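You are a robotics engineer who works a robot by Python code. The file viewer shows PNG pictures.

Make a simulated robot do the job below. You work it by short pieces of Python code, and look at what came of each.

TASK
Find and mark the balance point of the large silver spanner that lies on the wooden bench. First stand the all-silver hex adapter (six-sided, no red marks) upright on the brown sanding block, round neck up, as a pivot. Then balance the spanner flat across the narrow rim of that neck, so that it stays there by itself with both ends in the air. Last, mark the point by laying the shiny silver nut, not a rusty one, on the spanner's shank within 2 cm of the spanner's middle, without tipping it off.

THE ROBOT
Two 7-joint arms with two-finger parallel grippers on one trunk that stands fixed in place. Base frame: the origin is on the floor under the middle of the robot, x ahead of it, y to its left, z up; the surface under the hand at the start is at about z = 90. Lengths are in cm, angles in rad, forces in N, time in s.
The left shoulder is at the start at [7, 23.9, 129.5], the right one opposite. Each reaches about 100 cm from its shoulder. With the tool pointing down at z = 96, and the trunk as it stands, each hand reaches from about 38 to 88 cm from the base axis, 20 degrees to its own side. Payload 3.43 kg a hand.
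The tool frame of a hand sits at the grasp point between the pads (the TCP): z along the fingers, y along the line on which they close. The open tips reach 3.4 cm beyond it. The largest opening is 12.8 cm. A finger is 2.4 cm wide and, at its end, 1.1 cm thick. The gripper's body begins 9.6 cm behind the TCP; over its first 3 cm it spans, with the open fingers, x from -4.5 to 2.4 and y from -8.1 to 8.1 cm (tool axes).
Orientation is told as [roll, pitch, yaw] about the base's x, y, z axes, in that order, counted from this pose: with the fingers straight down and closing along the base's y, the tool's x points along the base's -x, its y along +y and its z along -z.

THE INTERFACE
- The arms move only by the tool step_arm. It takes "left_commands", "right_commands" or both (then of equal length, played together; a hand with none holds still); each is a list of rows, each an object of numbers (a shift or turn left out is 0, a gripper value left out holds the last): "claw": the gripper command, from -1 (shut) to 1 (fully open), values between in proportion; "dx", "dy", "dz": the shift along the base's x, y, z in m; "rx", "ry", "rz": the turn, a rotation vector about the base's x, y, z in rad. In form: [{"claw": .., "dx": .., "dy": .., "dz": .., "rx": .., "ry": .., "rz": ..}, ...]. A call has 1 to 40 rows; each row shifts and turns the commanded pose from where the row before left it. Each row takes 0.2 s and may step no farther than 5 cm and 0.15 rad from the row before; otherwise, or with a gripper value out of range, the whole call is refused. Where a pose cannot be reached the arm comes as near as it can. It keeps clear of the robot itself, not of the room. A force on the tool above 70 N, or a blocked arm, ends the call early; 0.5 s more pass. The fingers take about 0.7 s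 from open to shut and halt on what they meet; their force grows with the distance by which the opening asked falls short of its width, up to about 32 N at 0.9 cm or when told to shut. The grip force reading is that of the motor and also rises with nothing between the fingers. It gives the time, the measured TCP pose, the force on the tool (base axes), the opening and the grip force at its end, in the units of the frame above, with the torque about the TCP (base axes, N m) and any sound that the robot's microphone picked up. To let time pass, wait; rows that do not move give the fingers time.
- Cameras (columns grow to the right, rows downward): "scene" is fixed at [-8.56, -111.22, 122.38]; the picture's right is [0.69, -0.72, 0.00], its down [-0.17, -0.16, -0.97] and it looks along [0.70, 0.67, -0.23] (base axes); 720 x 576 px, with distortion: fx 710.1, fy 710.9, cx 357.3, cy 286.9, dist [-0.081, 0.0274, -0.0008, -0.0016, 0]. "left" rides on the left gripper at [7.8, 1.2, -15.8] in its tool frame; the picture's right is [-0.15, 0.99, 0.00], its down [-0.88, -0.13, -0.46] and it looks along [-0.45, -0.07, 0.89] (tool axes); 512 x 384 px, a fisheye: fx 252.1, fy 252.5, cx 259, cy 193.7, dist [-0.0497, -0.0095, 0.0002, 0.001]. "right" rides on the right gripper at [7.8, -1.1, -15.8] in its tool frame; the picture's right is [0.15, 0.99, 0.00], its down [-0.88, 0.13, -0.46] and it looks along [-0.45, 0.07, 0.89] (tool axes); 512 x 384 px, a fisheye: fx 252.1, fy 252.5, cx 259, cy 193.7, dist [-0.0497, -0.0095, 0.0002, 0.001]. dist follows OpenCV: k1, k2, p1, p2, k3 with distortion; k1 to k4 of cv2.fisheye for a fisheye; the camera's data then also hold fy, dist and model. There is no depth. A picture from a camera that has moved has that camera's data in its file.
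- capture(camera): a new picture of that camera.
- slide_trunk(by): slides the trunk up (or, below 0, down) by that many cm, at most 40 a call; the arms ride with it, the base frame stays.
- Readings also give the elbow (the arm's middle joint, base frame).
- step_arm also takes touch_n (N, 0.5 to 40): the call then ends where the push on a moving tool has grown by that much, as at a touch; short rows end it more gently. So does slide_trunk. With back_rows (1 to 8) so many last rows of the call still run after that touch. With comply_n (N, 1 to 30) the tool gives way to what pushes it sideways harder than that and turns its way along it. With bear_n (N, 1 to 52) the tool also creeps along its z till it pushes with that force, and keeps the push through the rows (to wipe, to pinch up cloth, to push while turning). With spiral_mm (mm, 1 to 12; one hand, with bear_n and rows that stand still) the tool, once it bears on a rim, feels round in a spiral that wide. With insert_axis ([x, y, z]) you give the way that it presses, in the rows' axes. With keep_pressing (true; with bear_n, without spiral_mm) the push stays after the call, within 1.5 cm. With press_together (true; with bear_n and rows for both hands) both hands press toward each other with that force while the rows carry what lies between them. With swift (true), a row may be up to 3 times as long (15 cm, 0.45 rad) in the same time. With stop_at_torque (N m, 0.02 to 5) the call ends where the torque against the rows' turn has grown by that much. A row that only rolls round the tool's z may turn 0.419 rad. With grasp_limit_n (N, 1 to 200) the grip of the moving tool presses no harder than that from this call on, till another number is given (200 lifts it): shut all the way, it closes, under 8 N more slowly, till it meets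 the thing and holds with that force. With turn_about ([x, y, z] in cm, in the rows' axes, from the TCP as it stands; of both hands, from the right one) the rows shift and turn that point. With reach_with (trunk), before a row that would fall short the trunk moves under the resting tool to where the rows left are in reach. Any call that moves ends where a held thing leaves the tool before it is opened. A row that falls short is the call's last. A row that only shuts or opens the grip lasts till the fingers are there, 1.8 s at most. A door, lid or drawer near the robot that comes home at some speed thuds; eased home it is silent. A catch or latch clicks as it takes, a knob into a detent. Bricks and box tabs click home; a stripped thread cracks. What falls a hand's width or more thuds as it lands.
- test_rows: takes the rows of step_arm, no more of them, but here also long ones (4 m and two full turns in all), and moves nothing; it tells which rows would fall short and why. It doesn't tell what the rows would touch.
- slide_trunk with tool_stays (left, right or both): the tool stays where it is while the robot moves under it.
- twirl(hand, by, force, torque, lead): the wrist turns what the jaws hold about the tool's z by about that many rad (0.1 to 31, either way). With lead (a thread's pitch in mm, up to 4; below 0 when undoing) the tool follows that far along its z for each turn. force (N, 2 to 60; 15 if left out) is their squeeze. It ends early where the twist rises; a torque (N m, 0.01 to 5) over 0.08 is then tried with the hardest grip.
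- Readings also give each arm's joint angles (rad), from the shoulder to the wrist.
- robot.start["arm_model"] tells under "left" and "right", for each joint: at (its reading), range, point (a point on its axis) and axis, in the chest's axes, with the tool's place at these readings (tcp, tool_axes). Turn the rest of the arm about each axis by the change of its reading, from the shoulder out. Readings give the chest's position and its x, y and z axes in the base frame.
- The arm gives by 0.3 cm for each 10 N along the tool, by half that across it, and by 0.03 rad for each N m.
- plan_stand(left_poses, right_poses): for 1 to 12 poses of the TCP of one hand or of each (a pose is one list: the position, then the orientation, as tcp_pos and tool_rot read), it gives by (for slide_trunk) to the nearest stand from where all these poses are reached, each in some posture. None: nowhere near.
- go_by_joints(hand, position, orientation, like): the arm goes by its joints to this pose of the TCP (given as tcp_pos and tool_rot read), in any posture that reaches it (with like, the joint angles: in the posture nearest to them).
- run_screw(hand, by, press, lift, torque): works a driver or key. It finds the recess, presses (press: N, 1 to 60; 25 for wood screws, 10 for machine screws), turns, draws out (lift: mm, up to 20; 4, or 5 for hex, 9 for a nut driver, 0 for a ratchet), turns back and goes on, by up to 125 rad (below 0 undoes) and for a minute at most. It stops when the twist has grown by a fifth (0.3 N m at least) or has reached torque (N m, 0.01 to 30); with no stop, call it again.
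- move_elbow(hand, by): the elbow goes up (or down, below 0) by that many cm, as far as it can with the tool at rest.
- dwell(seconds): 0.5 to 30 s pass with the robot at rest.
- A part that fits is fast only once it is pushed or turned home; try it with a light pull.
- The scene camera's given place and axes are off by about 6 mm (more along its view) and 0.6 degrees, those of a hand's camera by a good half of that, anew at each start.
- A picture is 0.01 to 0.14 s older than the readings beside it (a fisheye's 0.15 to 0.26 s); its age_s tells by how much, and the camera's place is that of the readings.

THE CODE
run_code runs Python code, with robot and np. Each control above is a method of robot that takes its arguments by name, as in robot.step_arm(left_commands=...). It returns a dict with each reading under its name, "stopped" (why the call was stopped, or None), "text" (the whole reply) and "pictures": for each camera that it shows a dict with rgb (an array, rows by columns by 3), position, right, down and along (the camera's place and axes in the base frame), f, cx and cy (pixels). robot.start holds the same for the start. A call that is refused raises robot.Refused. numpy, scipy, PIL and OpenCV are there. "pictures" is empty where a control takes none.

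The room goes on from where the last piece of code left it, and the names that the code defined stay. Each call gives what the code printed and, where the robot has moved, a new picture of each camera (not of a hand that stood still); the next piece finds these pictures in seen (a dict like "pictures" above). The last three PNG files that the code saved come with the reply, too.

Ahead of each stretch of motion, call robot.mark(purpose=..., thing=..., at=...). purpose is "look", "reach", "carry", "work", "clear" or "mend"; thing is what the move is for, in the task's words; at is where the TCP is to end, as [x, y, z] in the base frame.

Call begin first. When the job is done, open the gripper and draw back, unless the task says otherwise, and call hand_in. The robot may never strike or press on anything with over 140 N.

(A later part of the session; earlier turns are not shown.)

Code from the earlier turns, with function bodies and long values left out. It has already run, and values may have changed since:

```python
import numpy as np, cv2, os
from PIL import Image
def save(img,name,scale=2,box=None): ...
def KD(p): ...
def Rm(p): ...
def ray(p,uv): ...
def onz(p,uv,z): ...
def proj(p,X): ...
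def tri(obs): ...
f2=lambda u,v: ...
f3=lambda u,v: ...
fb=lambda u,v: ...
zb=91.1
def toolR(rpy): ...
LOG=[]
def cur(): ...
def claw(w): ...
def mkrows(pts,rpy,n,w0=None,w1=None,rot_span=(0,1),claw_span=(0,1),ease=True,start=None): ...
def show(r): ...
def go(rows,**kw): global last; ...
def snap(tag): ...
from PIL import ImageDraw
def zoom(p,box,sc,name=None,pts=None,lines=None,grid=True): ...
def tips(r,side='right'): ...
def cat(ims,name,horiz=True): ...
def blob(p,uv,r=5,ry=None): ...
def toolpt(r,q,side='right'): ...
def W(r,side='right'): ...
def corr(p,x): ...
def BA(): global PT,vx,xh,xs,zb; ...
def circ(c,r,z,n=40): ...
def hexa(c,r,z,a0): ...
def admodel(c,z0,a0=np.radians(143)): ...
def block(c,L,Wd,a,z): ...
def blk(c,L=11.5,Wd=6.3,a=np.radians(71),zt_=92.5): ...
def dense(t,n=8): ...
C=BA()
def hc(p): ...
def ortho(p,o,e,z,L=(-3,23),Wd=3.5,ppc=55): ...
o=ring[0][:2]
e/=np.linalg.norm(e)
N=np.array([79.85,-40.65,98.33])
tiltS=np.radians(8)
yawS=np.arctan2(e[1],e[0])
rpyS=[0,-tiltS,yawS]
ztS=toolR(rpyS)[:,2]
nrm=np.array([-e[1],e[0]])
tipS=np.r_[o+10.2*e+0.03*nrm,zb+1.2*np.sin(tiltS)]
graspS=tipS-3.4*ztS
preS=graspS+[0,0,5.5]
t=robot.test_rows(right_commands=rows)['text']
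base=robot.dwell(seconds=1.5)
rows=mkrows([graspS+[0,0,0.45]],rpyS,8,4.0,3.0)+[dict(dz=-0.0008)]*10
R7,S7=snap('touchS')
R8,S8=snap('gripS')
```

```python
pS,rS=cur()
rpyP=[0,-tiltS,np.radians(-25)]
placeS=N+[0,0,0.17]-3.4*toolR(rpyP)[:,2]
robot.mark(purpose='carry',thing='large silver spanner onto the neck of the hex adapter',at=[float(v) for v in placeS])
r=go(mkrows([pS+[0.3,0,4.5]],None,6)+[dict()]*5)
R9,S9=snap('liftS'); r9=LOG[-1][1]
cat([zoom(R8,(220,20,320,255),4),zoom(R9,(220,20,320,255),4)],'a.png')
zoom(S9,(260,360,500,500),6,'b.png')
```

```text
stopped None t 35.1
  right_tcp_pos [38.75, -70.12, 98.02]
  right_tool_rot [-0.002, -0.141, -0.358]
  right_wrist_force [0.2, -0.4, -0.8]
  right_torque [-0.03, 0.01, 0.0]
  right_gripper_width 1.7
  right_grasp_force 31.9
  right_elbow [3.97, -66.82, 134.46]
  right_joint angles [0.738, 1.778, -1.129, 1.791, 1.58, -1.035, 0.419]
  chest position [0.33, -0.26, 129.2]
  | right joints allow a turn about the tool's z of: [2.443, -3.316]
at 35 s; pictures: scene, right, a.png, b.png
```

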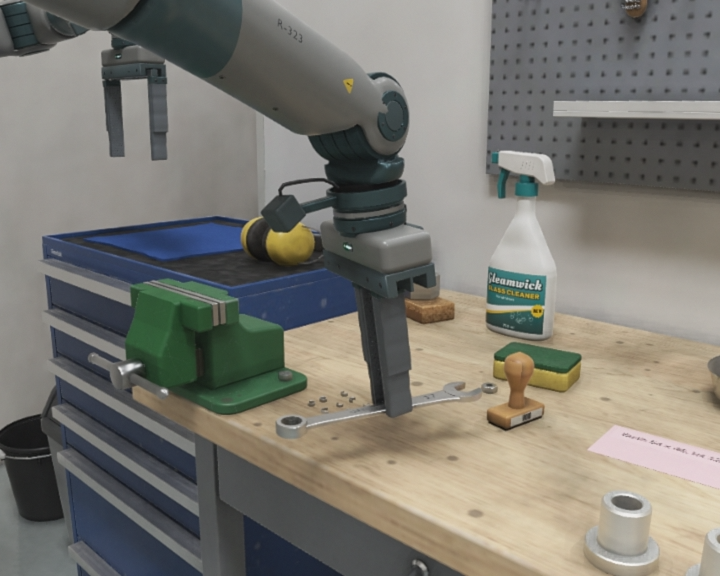

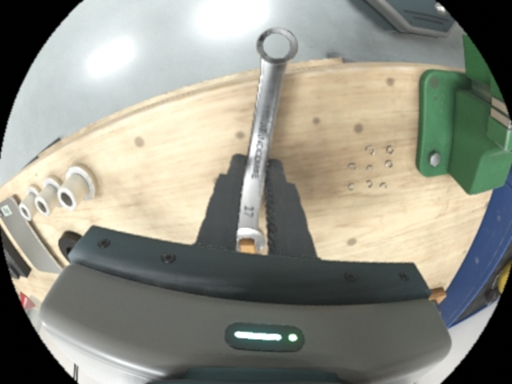

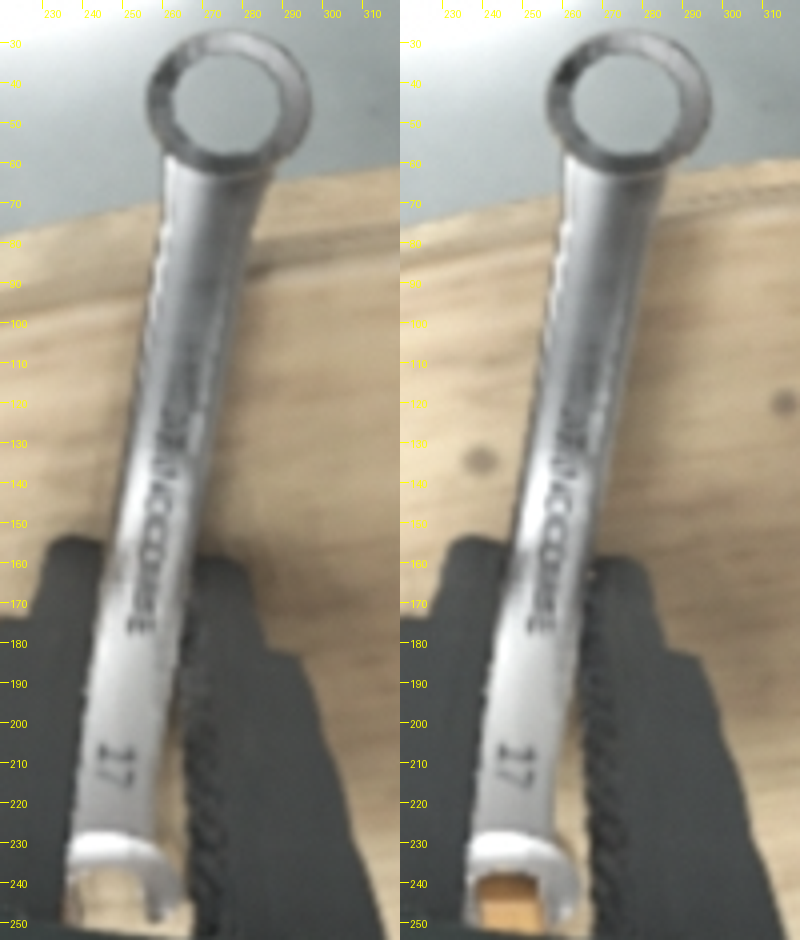

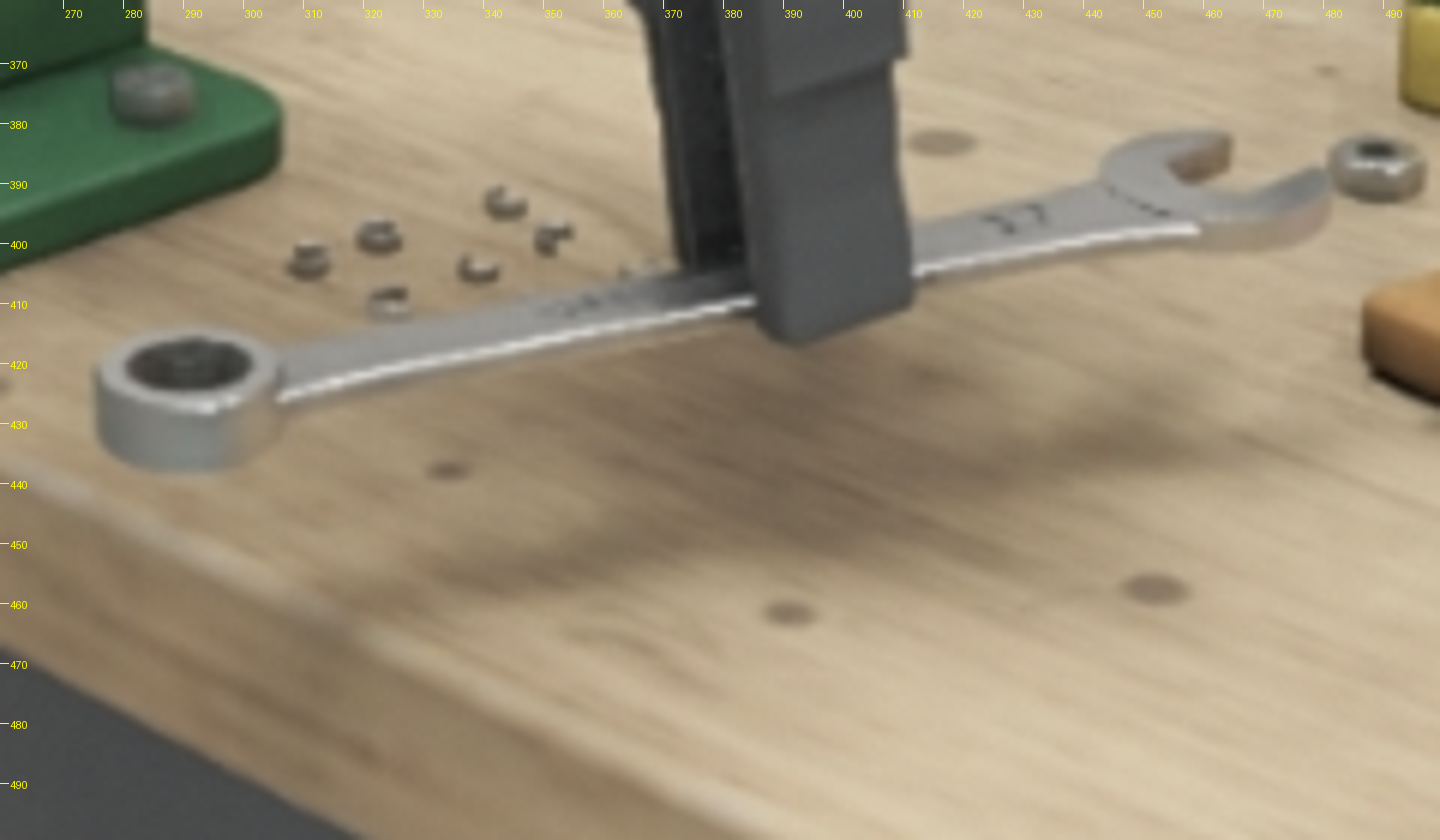

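```python
rows=mkrows([[40,-69.5,103.5],[48,-62.5,107],[58,-51,107],[67,-43.5,106.3],[74.5,-41,105.3],placeS+[0,0,2.0]],rpyP,30,rot_span=(0.2,0.8))
t=robot.test_rows(right_commands=rows)['text']; print(t)
if 'every row' in t:
    r=go(rows)
    R10,S10=snap('preP'); r10=LOG[-1][1]
    Cc=hc(R10); Ss=corr(S10,xs)
    m=admodel(N,N[2]-5.45,np.radians(131))
    cat([zoom(Cc,(200,100,320,250),5.5,lines=[proj(Cc,dense(t)) for t in m[2:]]),zoom(Ss,(360,215,490,330),7,lines=[proj(Ss,dense(t)) for t in m[2:]])],'a.png')
    save(R10['rgb'],'r.png',3)
```

```text
every row is in reach
stopped None t 41.6
  right_tcp_pos [79.33, -40.58, 104.07]
  right_tool_rot [-0.001, -0.143, -0.438]
  right_wrist_force [-0.4, -0.4, -1.3]
  right_torque [0.02, 0.03, -0.02]
  right_gripper_width 1.7
  right_grasp_force 32.0
  right_elbow [42.94, -45.66, 121.49]
  right_joint angles [1.3, 0.592, -0.972, 1.009, 1.033, -1.7, 0.714]
  chest position [0.73, -0.16, 129.23]
  | right joints allow a turn about the tool's z of: [2.443, -3.665]
at 42 s; pictures: scene, right, a.png, r.png
```

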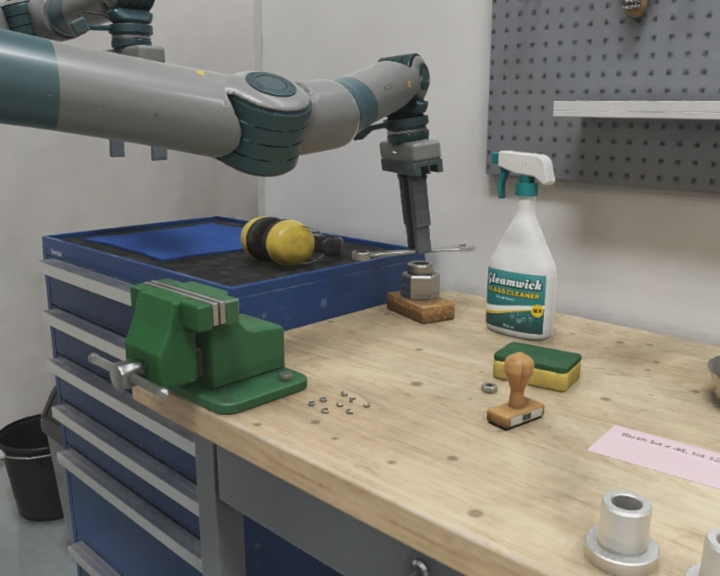

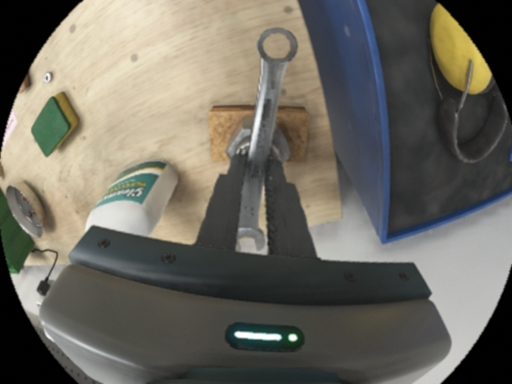

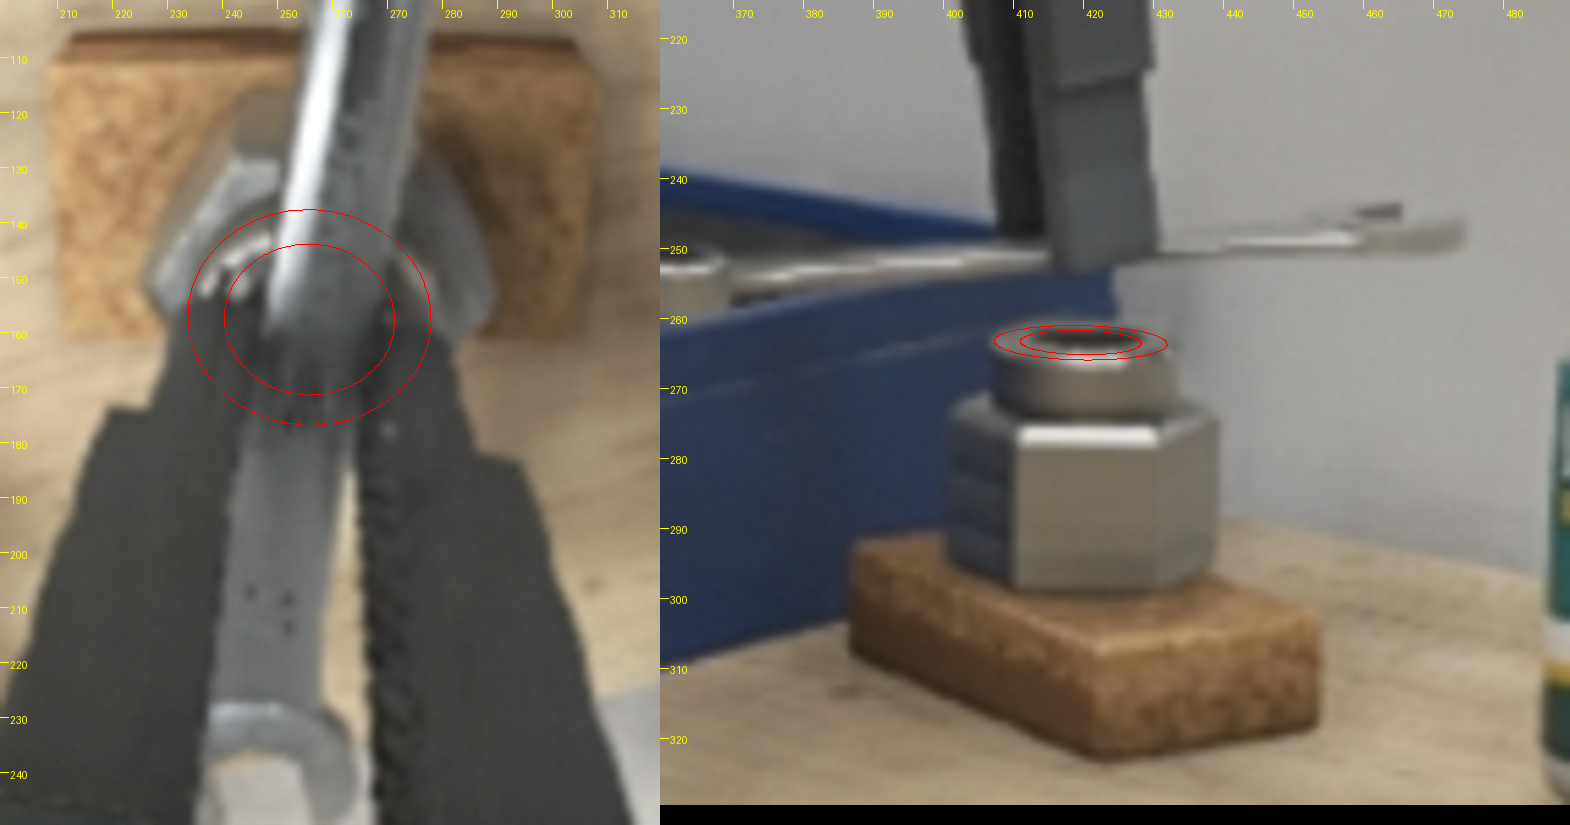

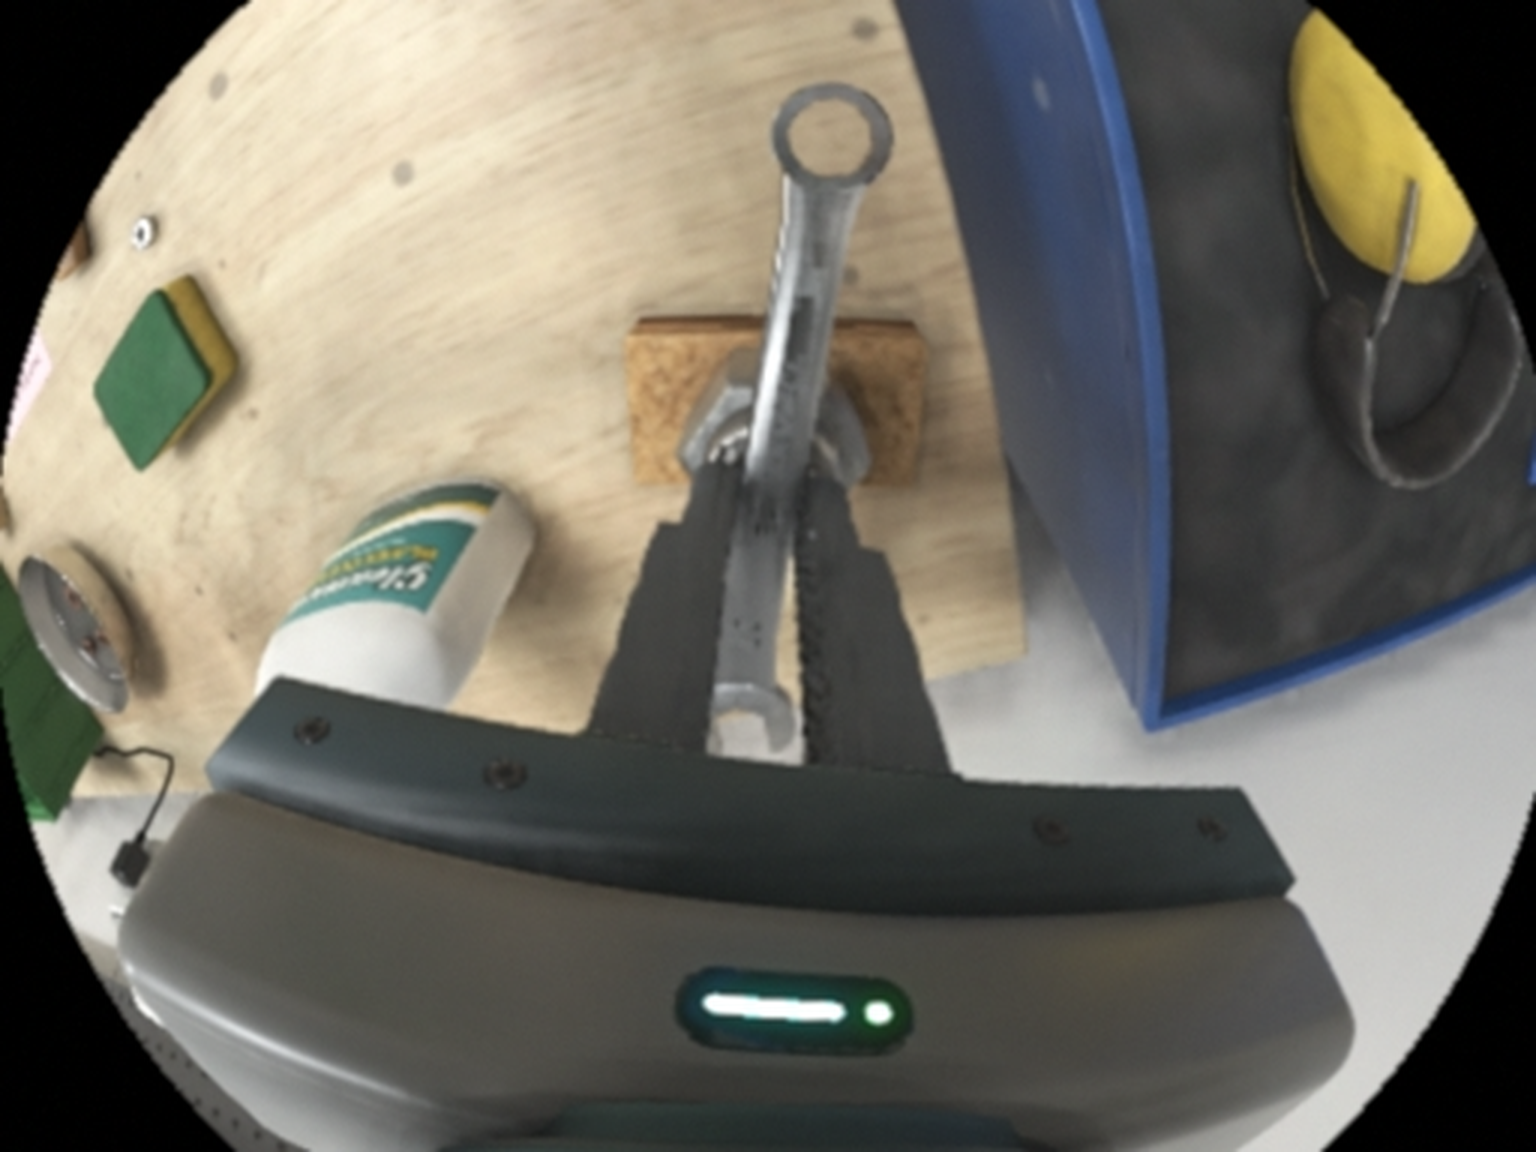

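```python
p,rr=cur()
tgt=np.array([p[0]+0.17,p[1]+0.05,102.45])
rows=mkrows([tgt],rpyP,5)+[dict(dz=-0.0007)]*14
r=go(rows,touch_n=2.2)
R11,S11=snap('touchP'); r11=LOG[-1][1]
cat([zoom(R11,(200,100,320,250),5.5),zoom(S11,(345,225,490,330),7)],'a.png')
```

```text
stopped stopped in row 11 (right hand): the force on the tool changed by as much as was asked; the commanded pose now lies on the row's line, as far along as the tool got t 44.3
  right_tcp_pos [79.6, -40.37, 102.19]
  right_tool_rot [0.001, -0.134, -0.438]
  right_wrist_force [-1.1, 0.1, -0.5]
  right_torque [-0.03, -0.02, 0.01]
  right_gripper_width 1.7
  right_grasp_force 32.2
  right_elbow [43.24, -45.44, 120.38]
  right_joint angles [1.283, 0.581, -0.97, 0.977, 1.028, -1.674, 0.7]
  chest position [0.7, -0.16, 129.22]
  | right joints allow a turn about the tool's z of: [2.443, -3.665] | stopped in row 11 (right hand): the force on the tool changed by as much as was asked; the commanded pose now lies on the row's line, as far along as the tool got
at 44 s; pictures: scene, right, a.png
```

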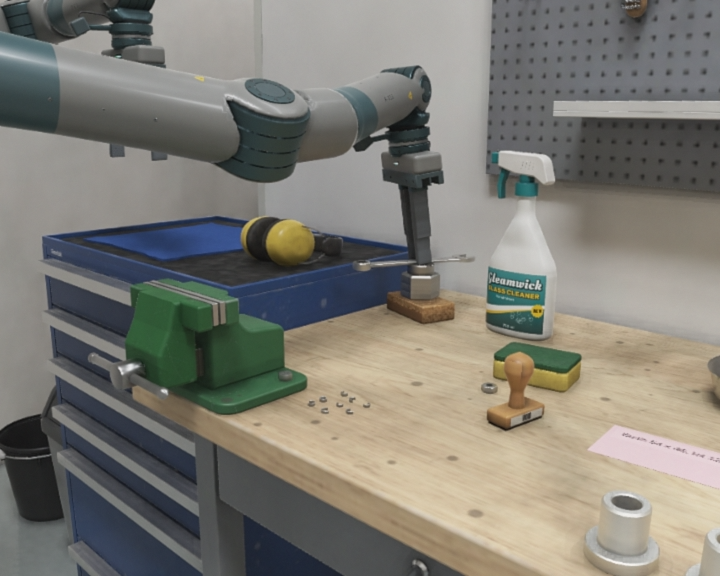

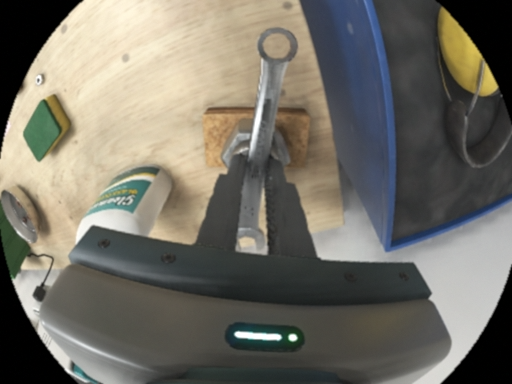

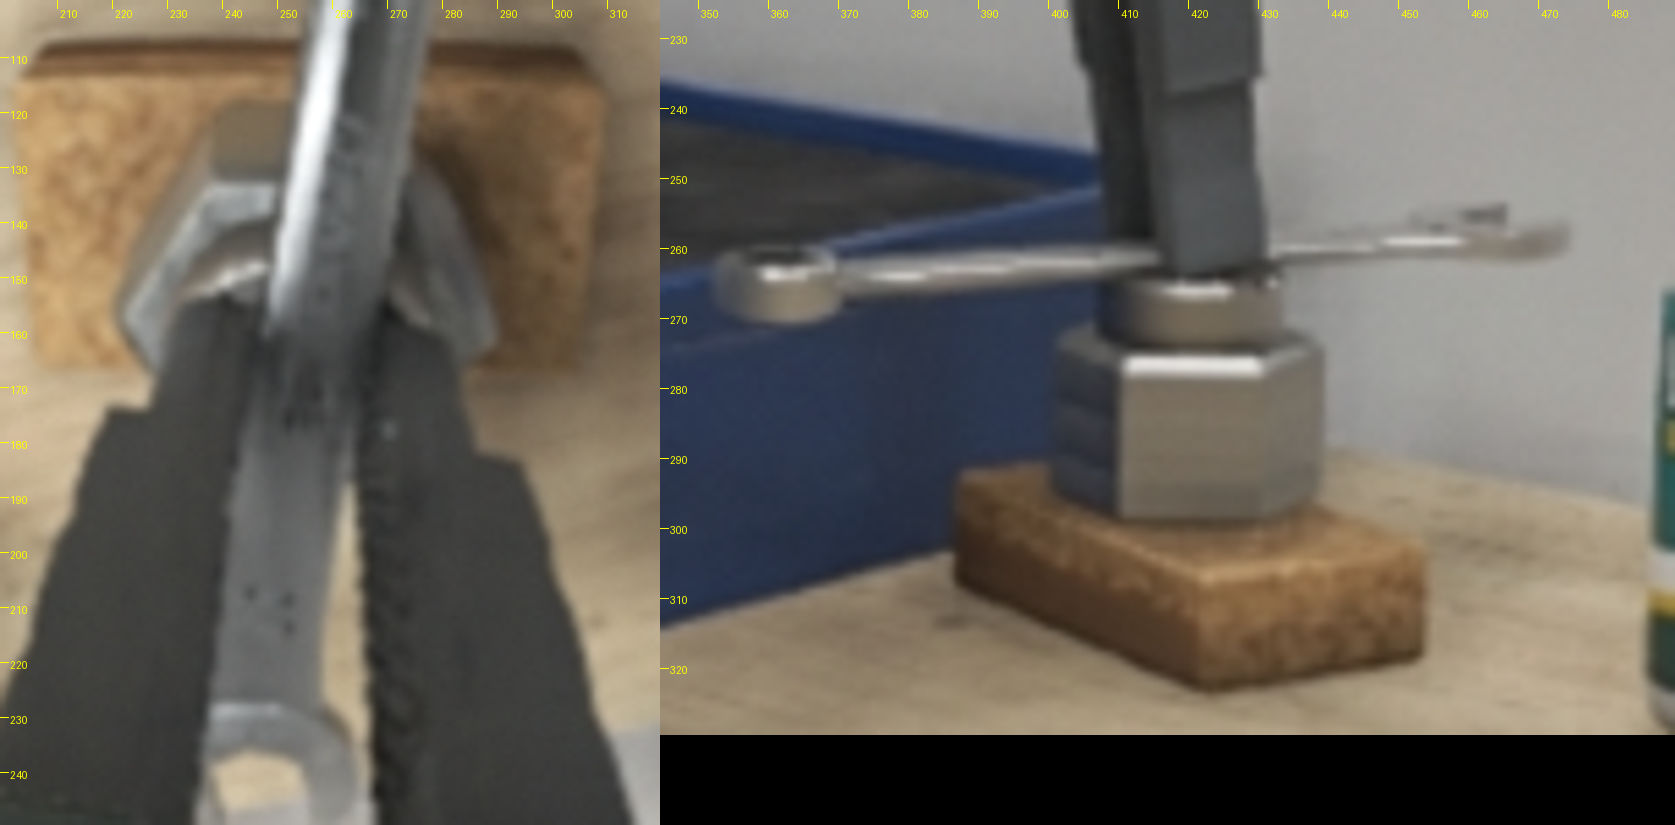

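```python
p,rr=cur()
robot.mark(purpose='clear',thing='large silver spanner',at=[float(v) for v in p+[-1.5,0,6]])
r=go([dict(claw=claw(2.1)),dict(claw=claw(2.5)),dict(claw=claw(3.0)),dict(),dict()])
R12,S12=snap('openP'); r12=LOG[-1][1]
cat([zoom(R12,(200,20,320,250),3.6),zoom(S12,(345,225,490,330),7)],'a.png')
```

```text
stopped None t 45.4
  right_tcp_pos [79.64, -40.37, 102.2]
  right_tool_rot [-0.001, -0.137, -0.438]
  right_wrist_force [-0.6, 0.4, 0.6]
  right_torque [0.02, 0.02, 0.0]
  right_gripper_width 2.99
  right_grasp_force 0.1
  right_elbow [43.24, -45.44, 120.38]
  right_joint angles [1.281, 0.581, -0.97, 0.983, 1.025, -1.672, 0.702]
  chest position [0.7, -0.15, 129.23]
  | right joints allow a turn about the tool's z of: [2.443, -3.665]
at 45 s; pictures: scene, right, a.png
```

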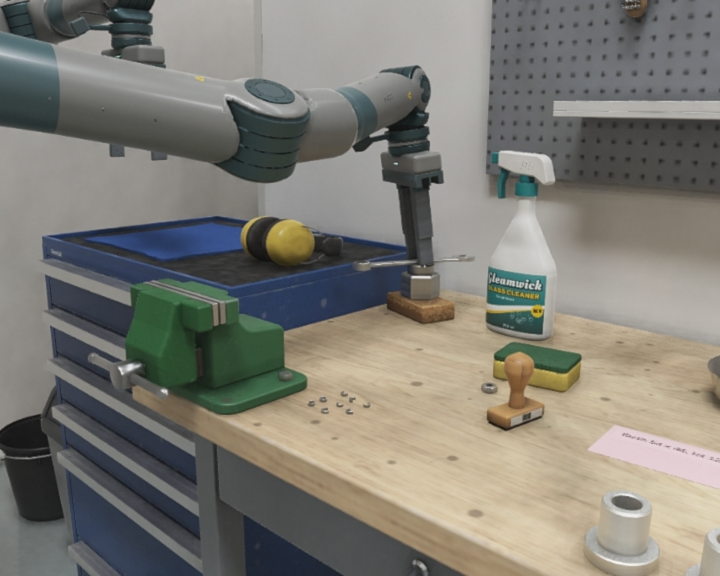

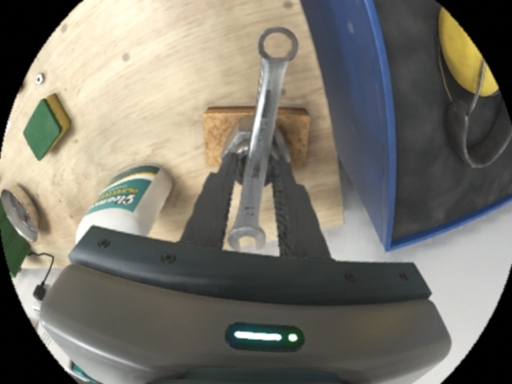

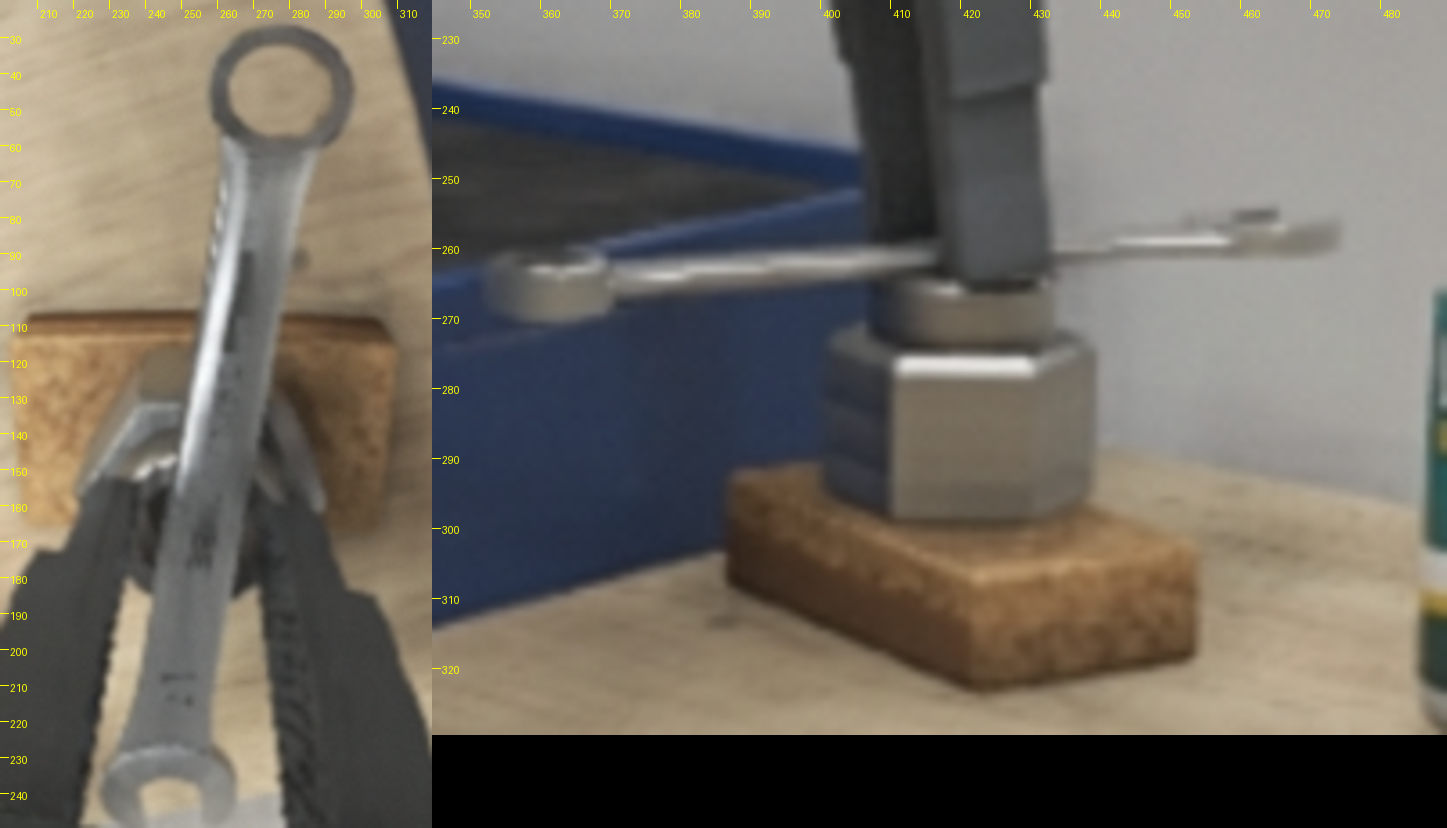

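```python
def top(p,c,z,h=8,ppc=45):
    s=np.arange(-h,h,1/ppc)
    Xg,Yg=np.meshgrid(c[0]+s,c[1]-s)
    uv=proj(p,np.c_[Xg.ravel(),Yg.ravel(),np.full(Xg.size,z)]).astype(np.float32)
    im=Image.fromarray(cv2.remap(p['rgb'],uv[:,0].reshape(Xg.shape),uv[:,1].reshape(Xg.shape),cv2.INTER_CUBIC))
    d=ImageDraw.Draw(im)
    for k in range(int(np.ceil(c[0]-h)),int(c[0]+h)+1):
        x=(k-c[0]+h)*ppc; d.line([(x,0),(x,8)],fill=(255,0,0)); d.text((x+2,8),str(k),fill=(255,0,0))
    for k in range(int(np.ceil(c[1]-h)),int(np.floor(c[1]+h))+1):
        y=(c[1]+h-k)*ppc; d.line([(0,y),(8,y)],fill=(255,0,0)); d.text((10,y-4),str(k),fill=(255,0,0))
    d.ellipse([h*ppc-2,h*ppc-2,h*ppc+2,h*ppc+2],fill=(255,0,0))
    return im
nut=PT['nut']
cat([top(C['R1'],nut,90.3),top(C['R3'],nut,90.3)],'a.png')
cat([top(C['R1'],nut,90.7,2,100),top(C['R3'],nut,90.7,2,100),top(C['R0'],nut,90.7,2,100),top(hc(R10),nut,90.7,2,100)],'b.png')
zoom(C['S'],(474,375,504,400),24,'c.png')
print('stamp knob',tri([(C['S'],f2(1038,735)),(C['R1'],f3(1118,645)),(C['R3'],f3(47,525))]))
```

```text
stamp knob (array([ 54.1 , -74.96,  95.96]), [0.12, 0.09, 0.06])
at 45 s; pictures: a.png, b.png, c.png
```

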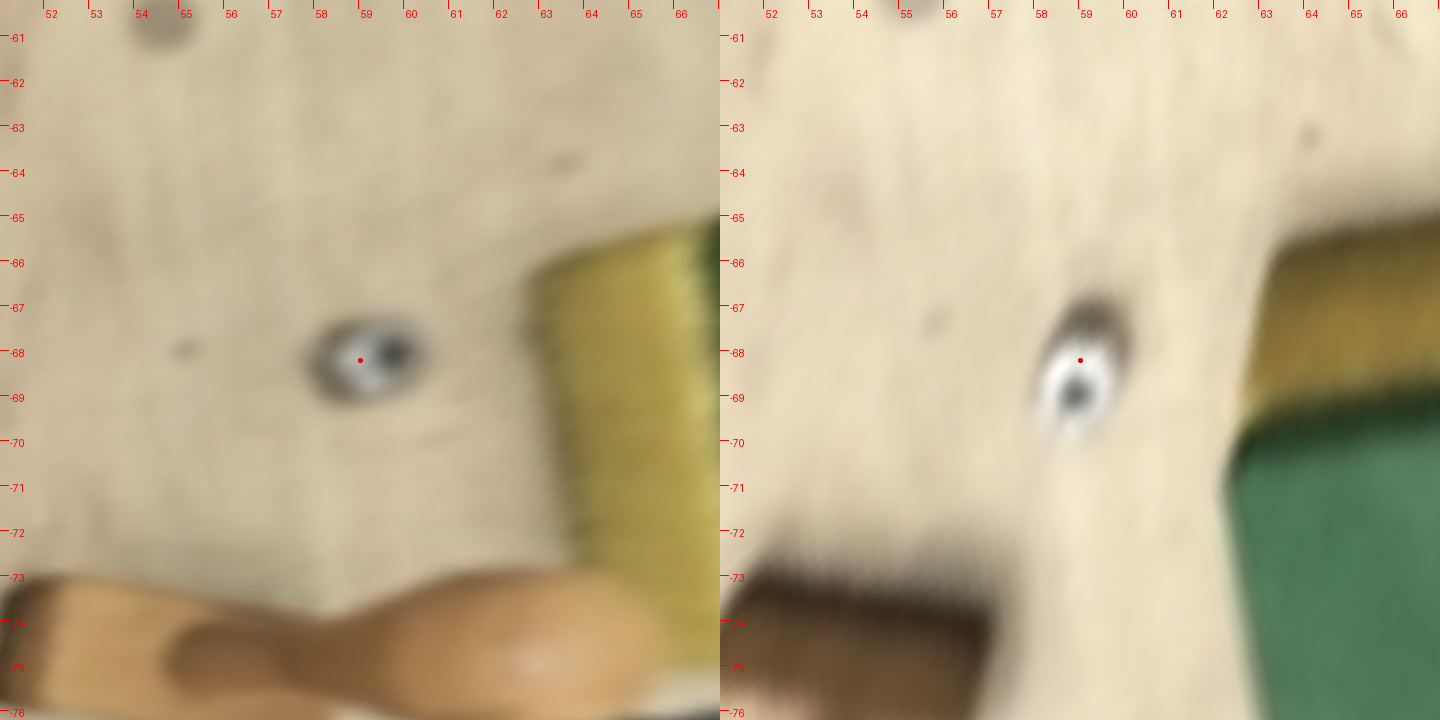

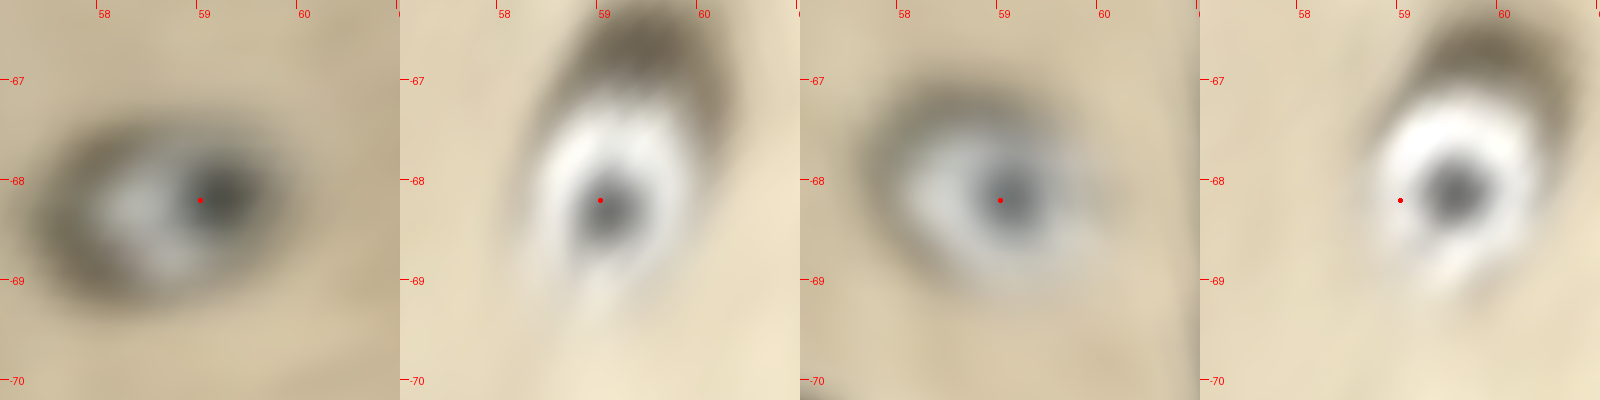

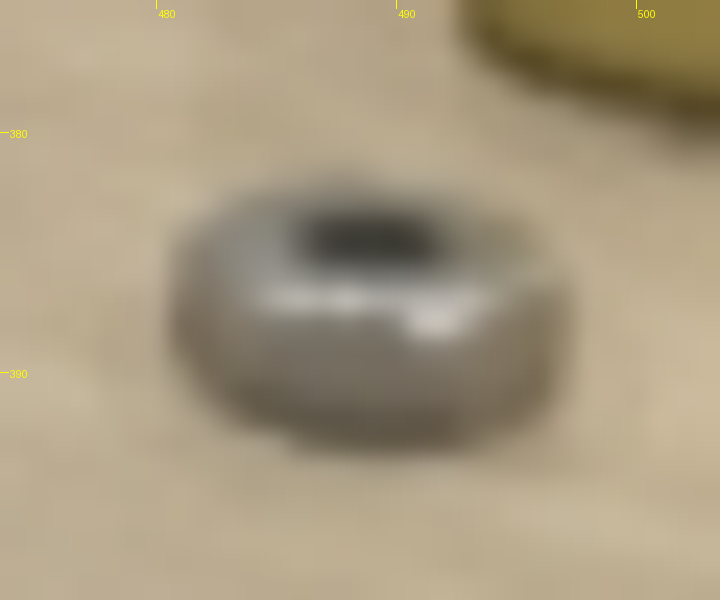

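```python
p,rr=cur()
tiltN=np.radians(8); rpyN=[0,-tiltN,np.radians(-15)]
nutc=np.array([59.1,-68.25])
graspN=np.r_[nutc,zb+0.3]-3.4*toolR(rpyN)[:,2]
up=p+[-0.4,0.15,4.0]
rows1=mkrows([up],None,6,ease=False)
for k,w in zip(rows1,[.08,.12,.16,.2,.22,.22]):
    for a in ('dx','dy','dz'): k[a]*=w*6
rows2=mkrows([[77.5,-41,107.8],[71,-47,107.5],[62,-61,103.5],graspN+[0,0,4.5]],rpyN,17,3.0,3.6,rot_span=(0.2,0.9),claw_span=(0.3,0.9),start=(up,rr))
t=robot.test_rows(right_commands=rows1+rows2)['text']; print(t)
if 'every row' in t:
    robot.mark(purpose='reach',thing='shiny silver nut',at=[float(v) for v in graspN])
    r=go(rows1+rows2)
    R13,S13=snap('preN'); r13=LOG[-1][1]
    cat([top(hc(R13),nutc,90.7,2.5,120),zoom(R13,(220,105,295,180),8)],'a.png')
    zoom(S13,(345,225,490,330),7,'b.png')
```

```text
every row is in reach
stopped None t 50.5
  right_tcp_pos [58.59, -68.34, 98.06]
  right_tool_rot [0.007, -0.144, -0.26]
  right_wrist_force [1.3, 0.8, -0.3]
  right_torque [-0.02, -0.02, 0.0]
  right_gripper_width 3.55
  right_grasp_force 0.1
  right_elbow [20.92, -63.36, 120.73]
  right_joint angles [0.89, 1.234, -0.801, 1.311, 1.307, -1.482, 0.246]
  chest position [0.55, -0.34, 129.12]
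  | right joints allow a turn about the tool's z of: [2.793, -3.142]
at 50 s; pictures: scene, right, a.png, b.png
```

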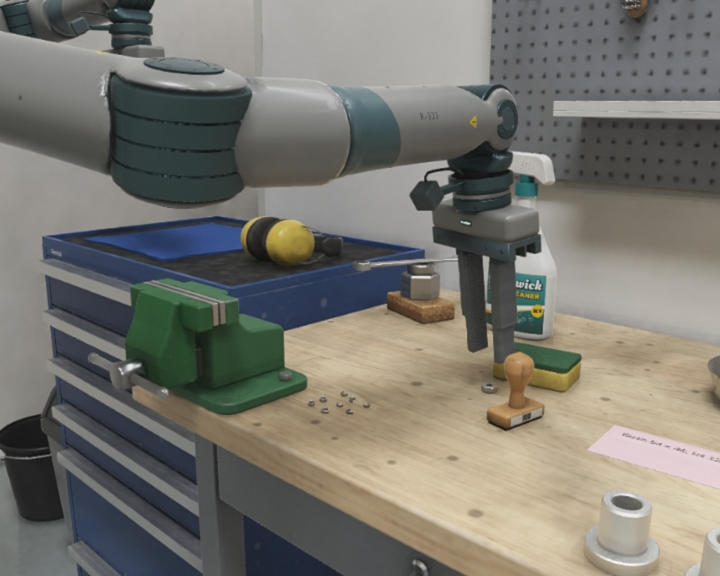

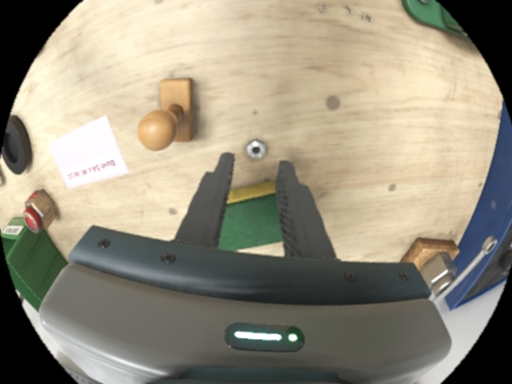

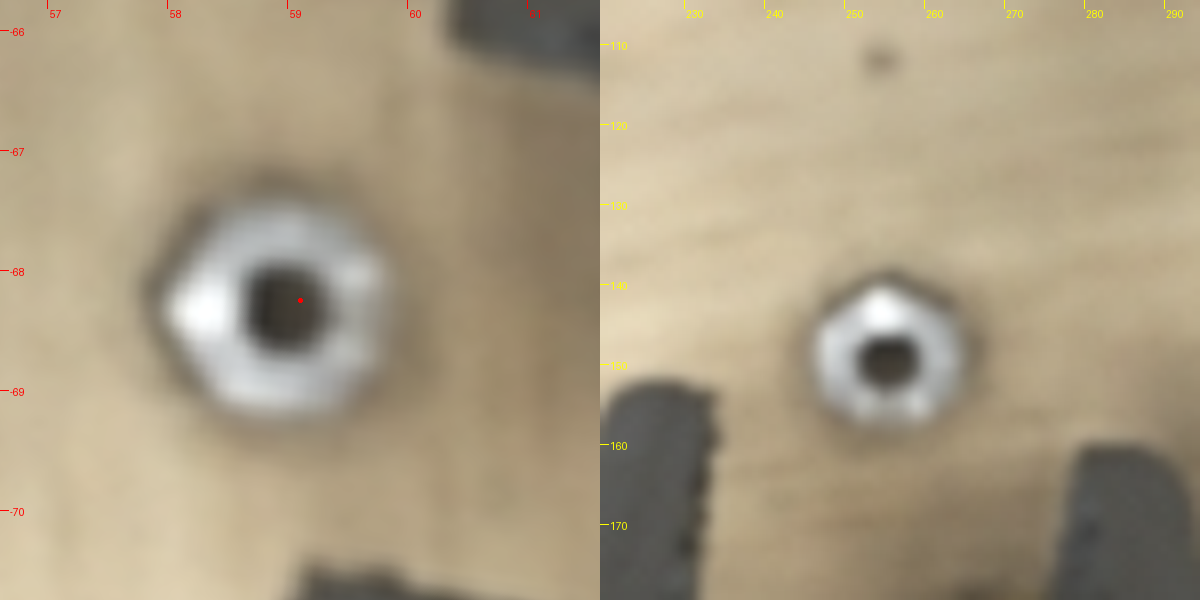

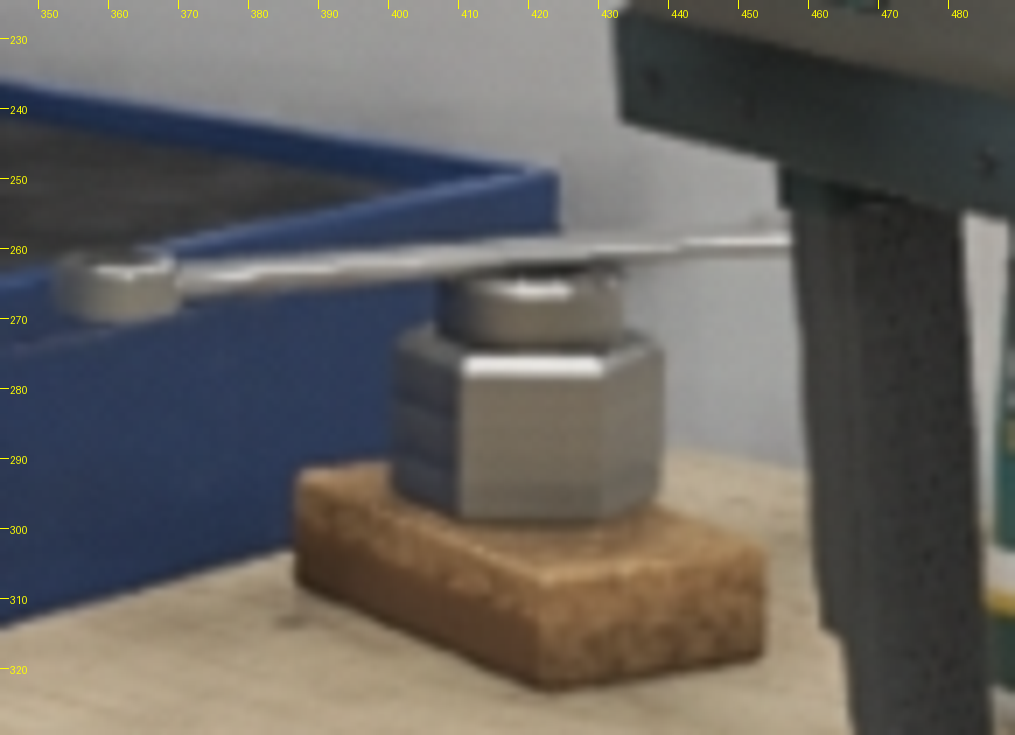

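```python
rpyN=[0,-tiltN,np.radians(-4)]
nutc=np.array([59.0,-68.28])
graspN=np.r_[nutc,zb+0.35]-3.4*toolR(rpyN)[:,2]; print(graspN)
robot.mark(purpose='reach',thing='shiny silver nut',at=[float(v) for v in graspN])
r=go(mkrows([graspN],rpyN,8,3.6,2.8,rot_span=(0,0.7)),touch_n=4)
R14,S14=snap('atN')
if r['stopped'] is None and abs(r['right_tcp_pos'][2]-graspN[2])<0.25:
    r=go([dict(claw=-1.0)],grasp_limit_n=15)
R15,S15=snap('gripN'); r15=LOG[-1][1]
cat([zoom(R14,(220,130,295,205),8),zoom(R15,(220,130,295,205),8)],'a.png')
cat([zoom(S14,(460,350,520,405),10),zoom(S15,(460,350,520,405),10)],'b.png')
```

```text
[ 58.53 -68.25  93.63]
stopped None t 53.4
  right_tcp_pos [58.4, -68.1, 93.56]
  right_tool_rot [0.0, -0.131, -0.07]
  right_wrist_force [-0.6, -0.2, 0.0]
  right_torque [0.01, 0.03, 0.02]
  right_gripper_width 2.85
  right_grasp_force 0.0
  right_elbow [21.23, -63.32, 119.41]
  right_joint angles [0.862, 1.215, -0.862, 1.258, 1.337, -1.396, 0.033]
  chest position [0.49, -0.14, 128.96]
  | right joints allow a turn about the tool's z of: [2.967, -2.967]
stopped None t 54.6
  right_tcp_pos [58.35, -68.08, 93.56]
  right_tool_rot [-0.002, -0.133, -0.07]
  right_wrist_force [-0.1, 0.5, 0.6]
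  right_torque [-0.01, -0.02, -0.02]
  right_gripper_width 1.62
  right_grasp_force 13.1
  right_elbow [21.46, -63.24, 119.45]
  right_joint angles [0.86, 1.216, -0.86, 1.262, 1.335, -1.395, 0.037]
  chest position [0.49, -0.14, 128.96]
  | right joints allow a turn about the tool's z of: [2.967, -2.967]
at 55 s; pictures: scene, right, a.png, b.png
```

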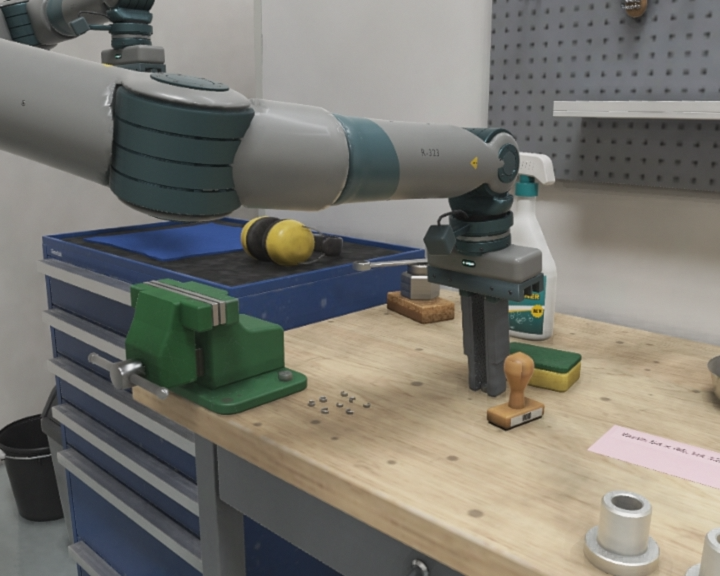

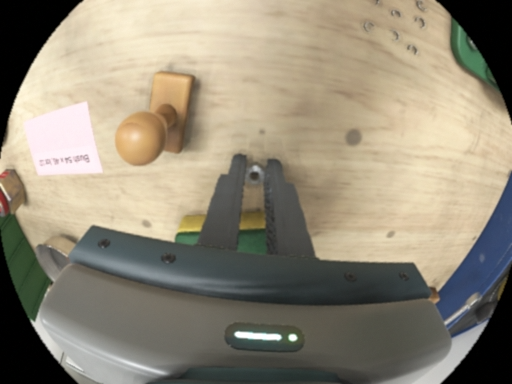

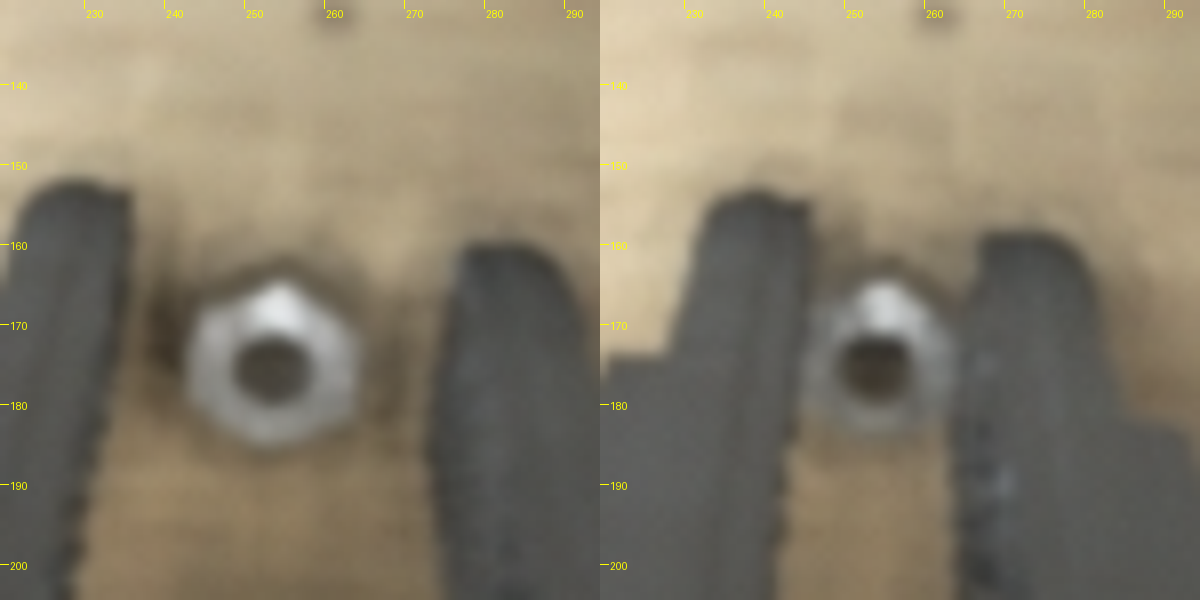

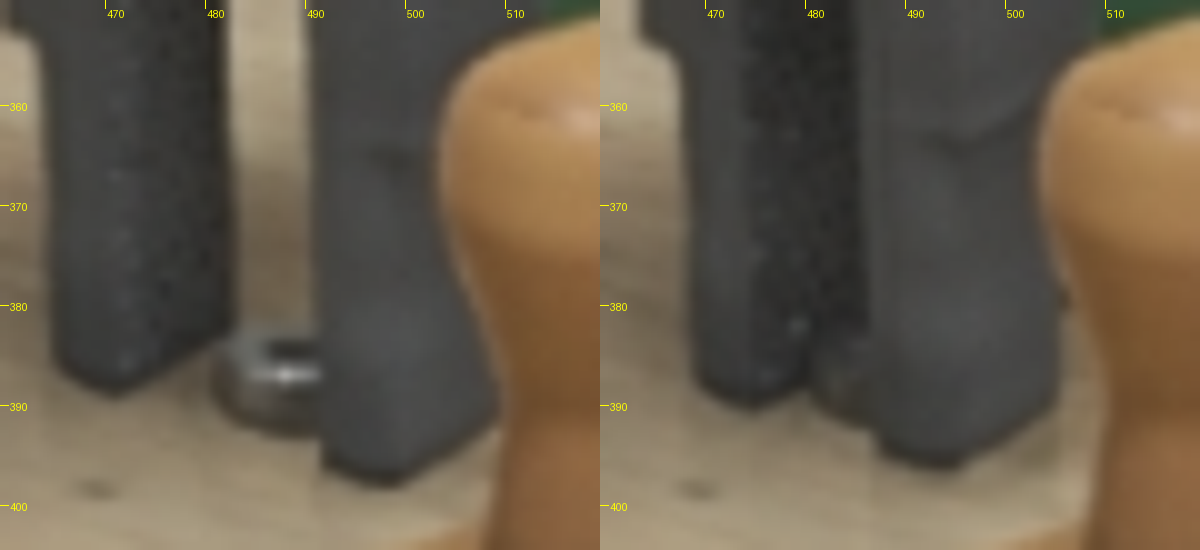

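```python
nt=onz(hc(R15),(254.2,175.5),zb+0.8); pN,rN=cur()
nb=nt-[0,0,0.8]; offN=toolR(rN).T@(nb-pN); print('nut base',nb,'in tool',offN)
C12=hc(R12)
zr=r12['right_tcp_pos'][2]-3.55   # rim height in the arm's own reading
print('rim',zr)
ringP=onz(C12,(277.8,44.3),zr+0.7); d17=onz(C12,(247.6,210.5),zr+0.55); print(ringP,d17)
e2=(d17-ringP)[:2]; print(np.linalg.norm(e2)); e2/=np.linalg.norm(e2); print(np.degrees(np.arctan2(e2[1],e2[0])))
cat([ortho(C12,ringP[:2],e2,zr+0.5,Wd=4),ortho(C12,ringP[:2],e2,zr,Wd=4)],'a.png',False)
print('neck in spanner frame',(N[:2]-ringP[:2])@e2,(N[:2]-ringP[:2])@np.array([-e2[1],e2[0]]))
```

```text
nut base [ 59.06 -68.14  89.91] in tool [-0.22  0.    3.71]
rim 98.65
[ 70.66 -36.26  99.35] [ 83.55 -42.41  99.2 ]
14.284683337829566
-25.475523201181893
neck in spanner frame 10.186969915356558 -0.007933036960286416
at 55 s; pictures: a.png
```

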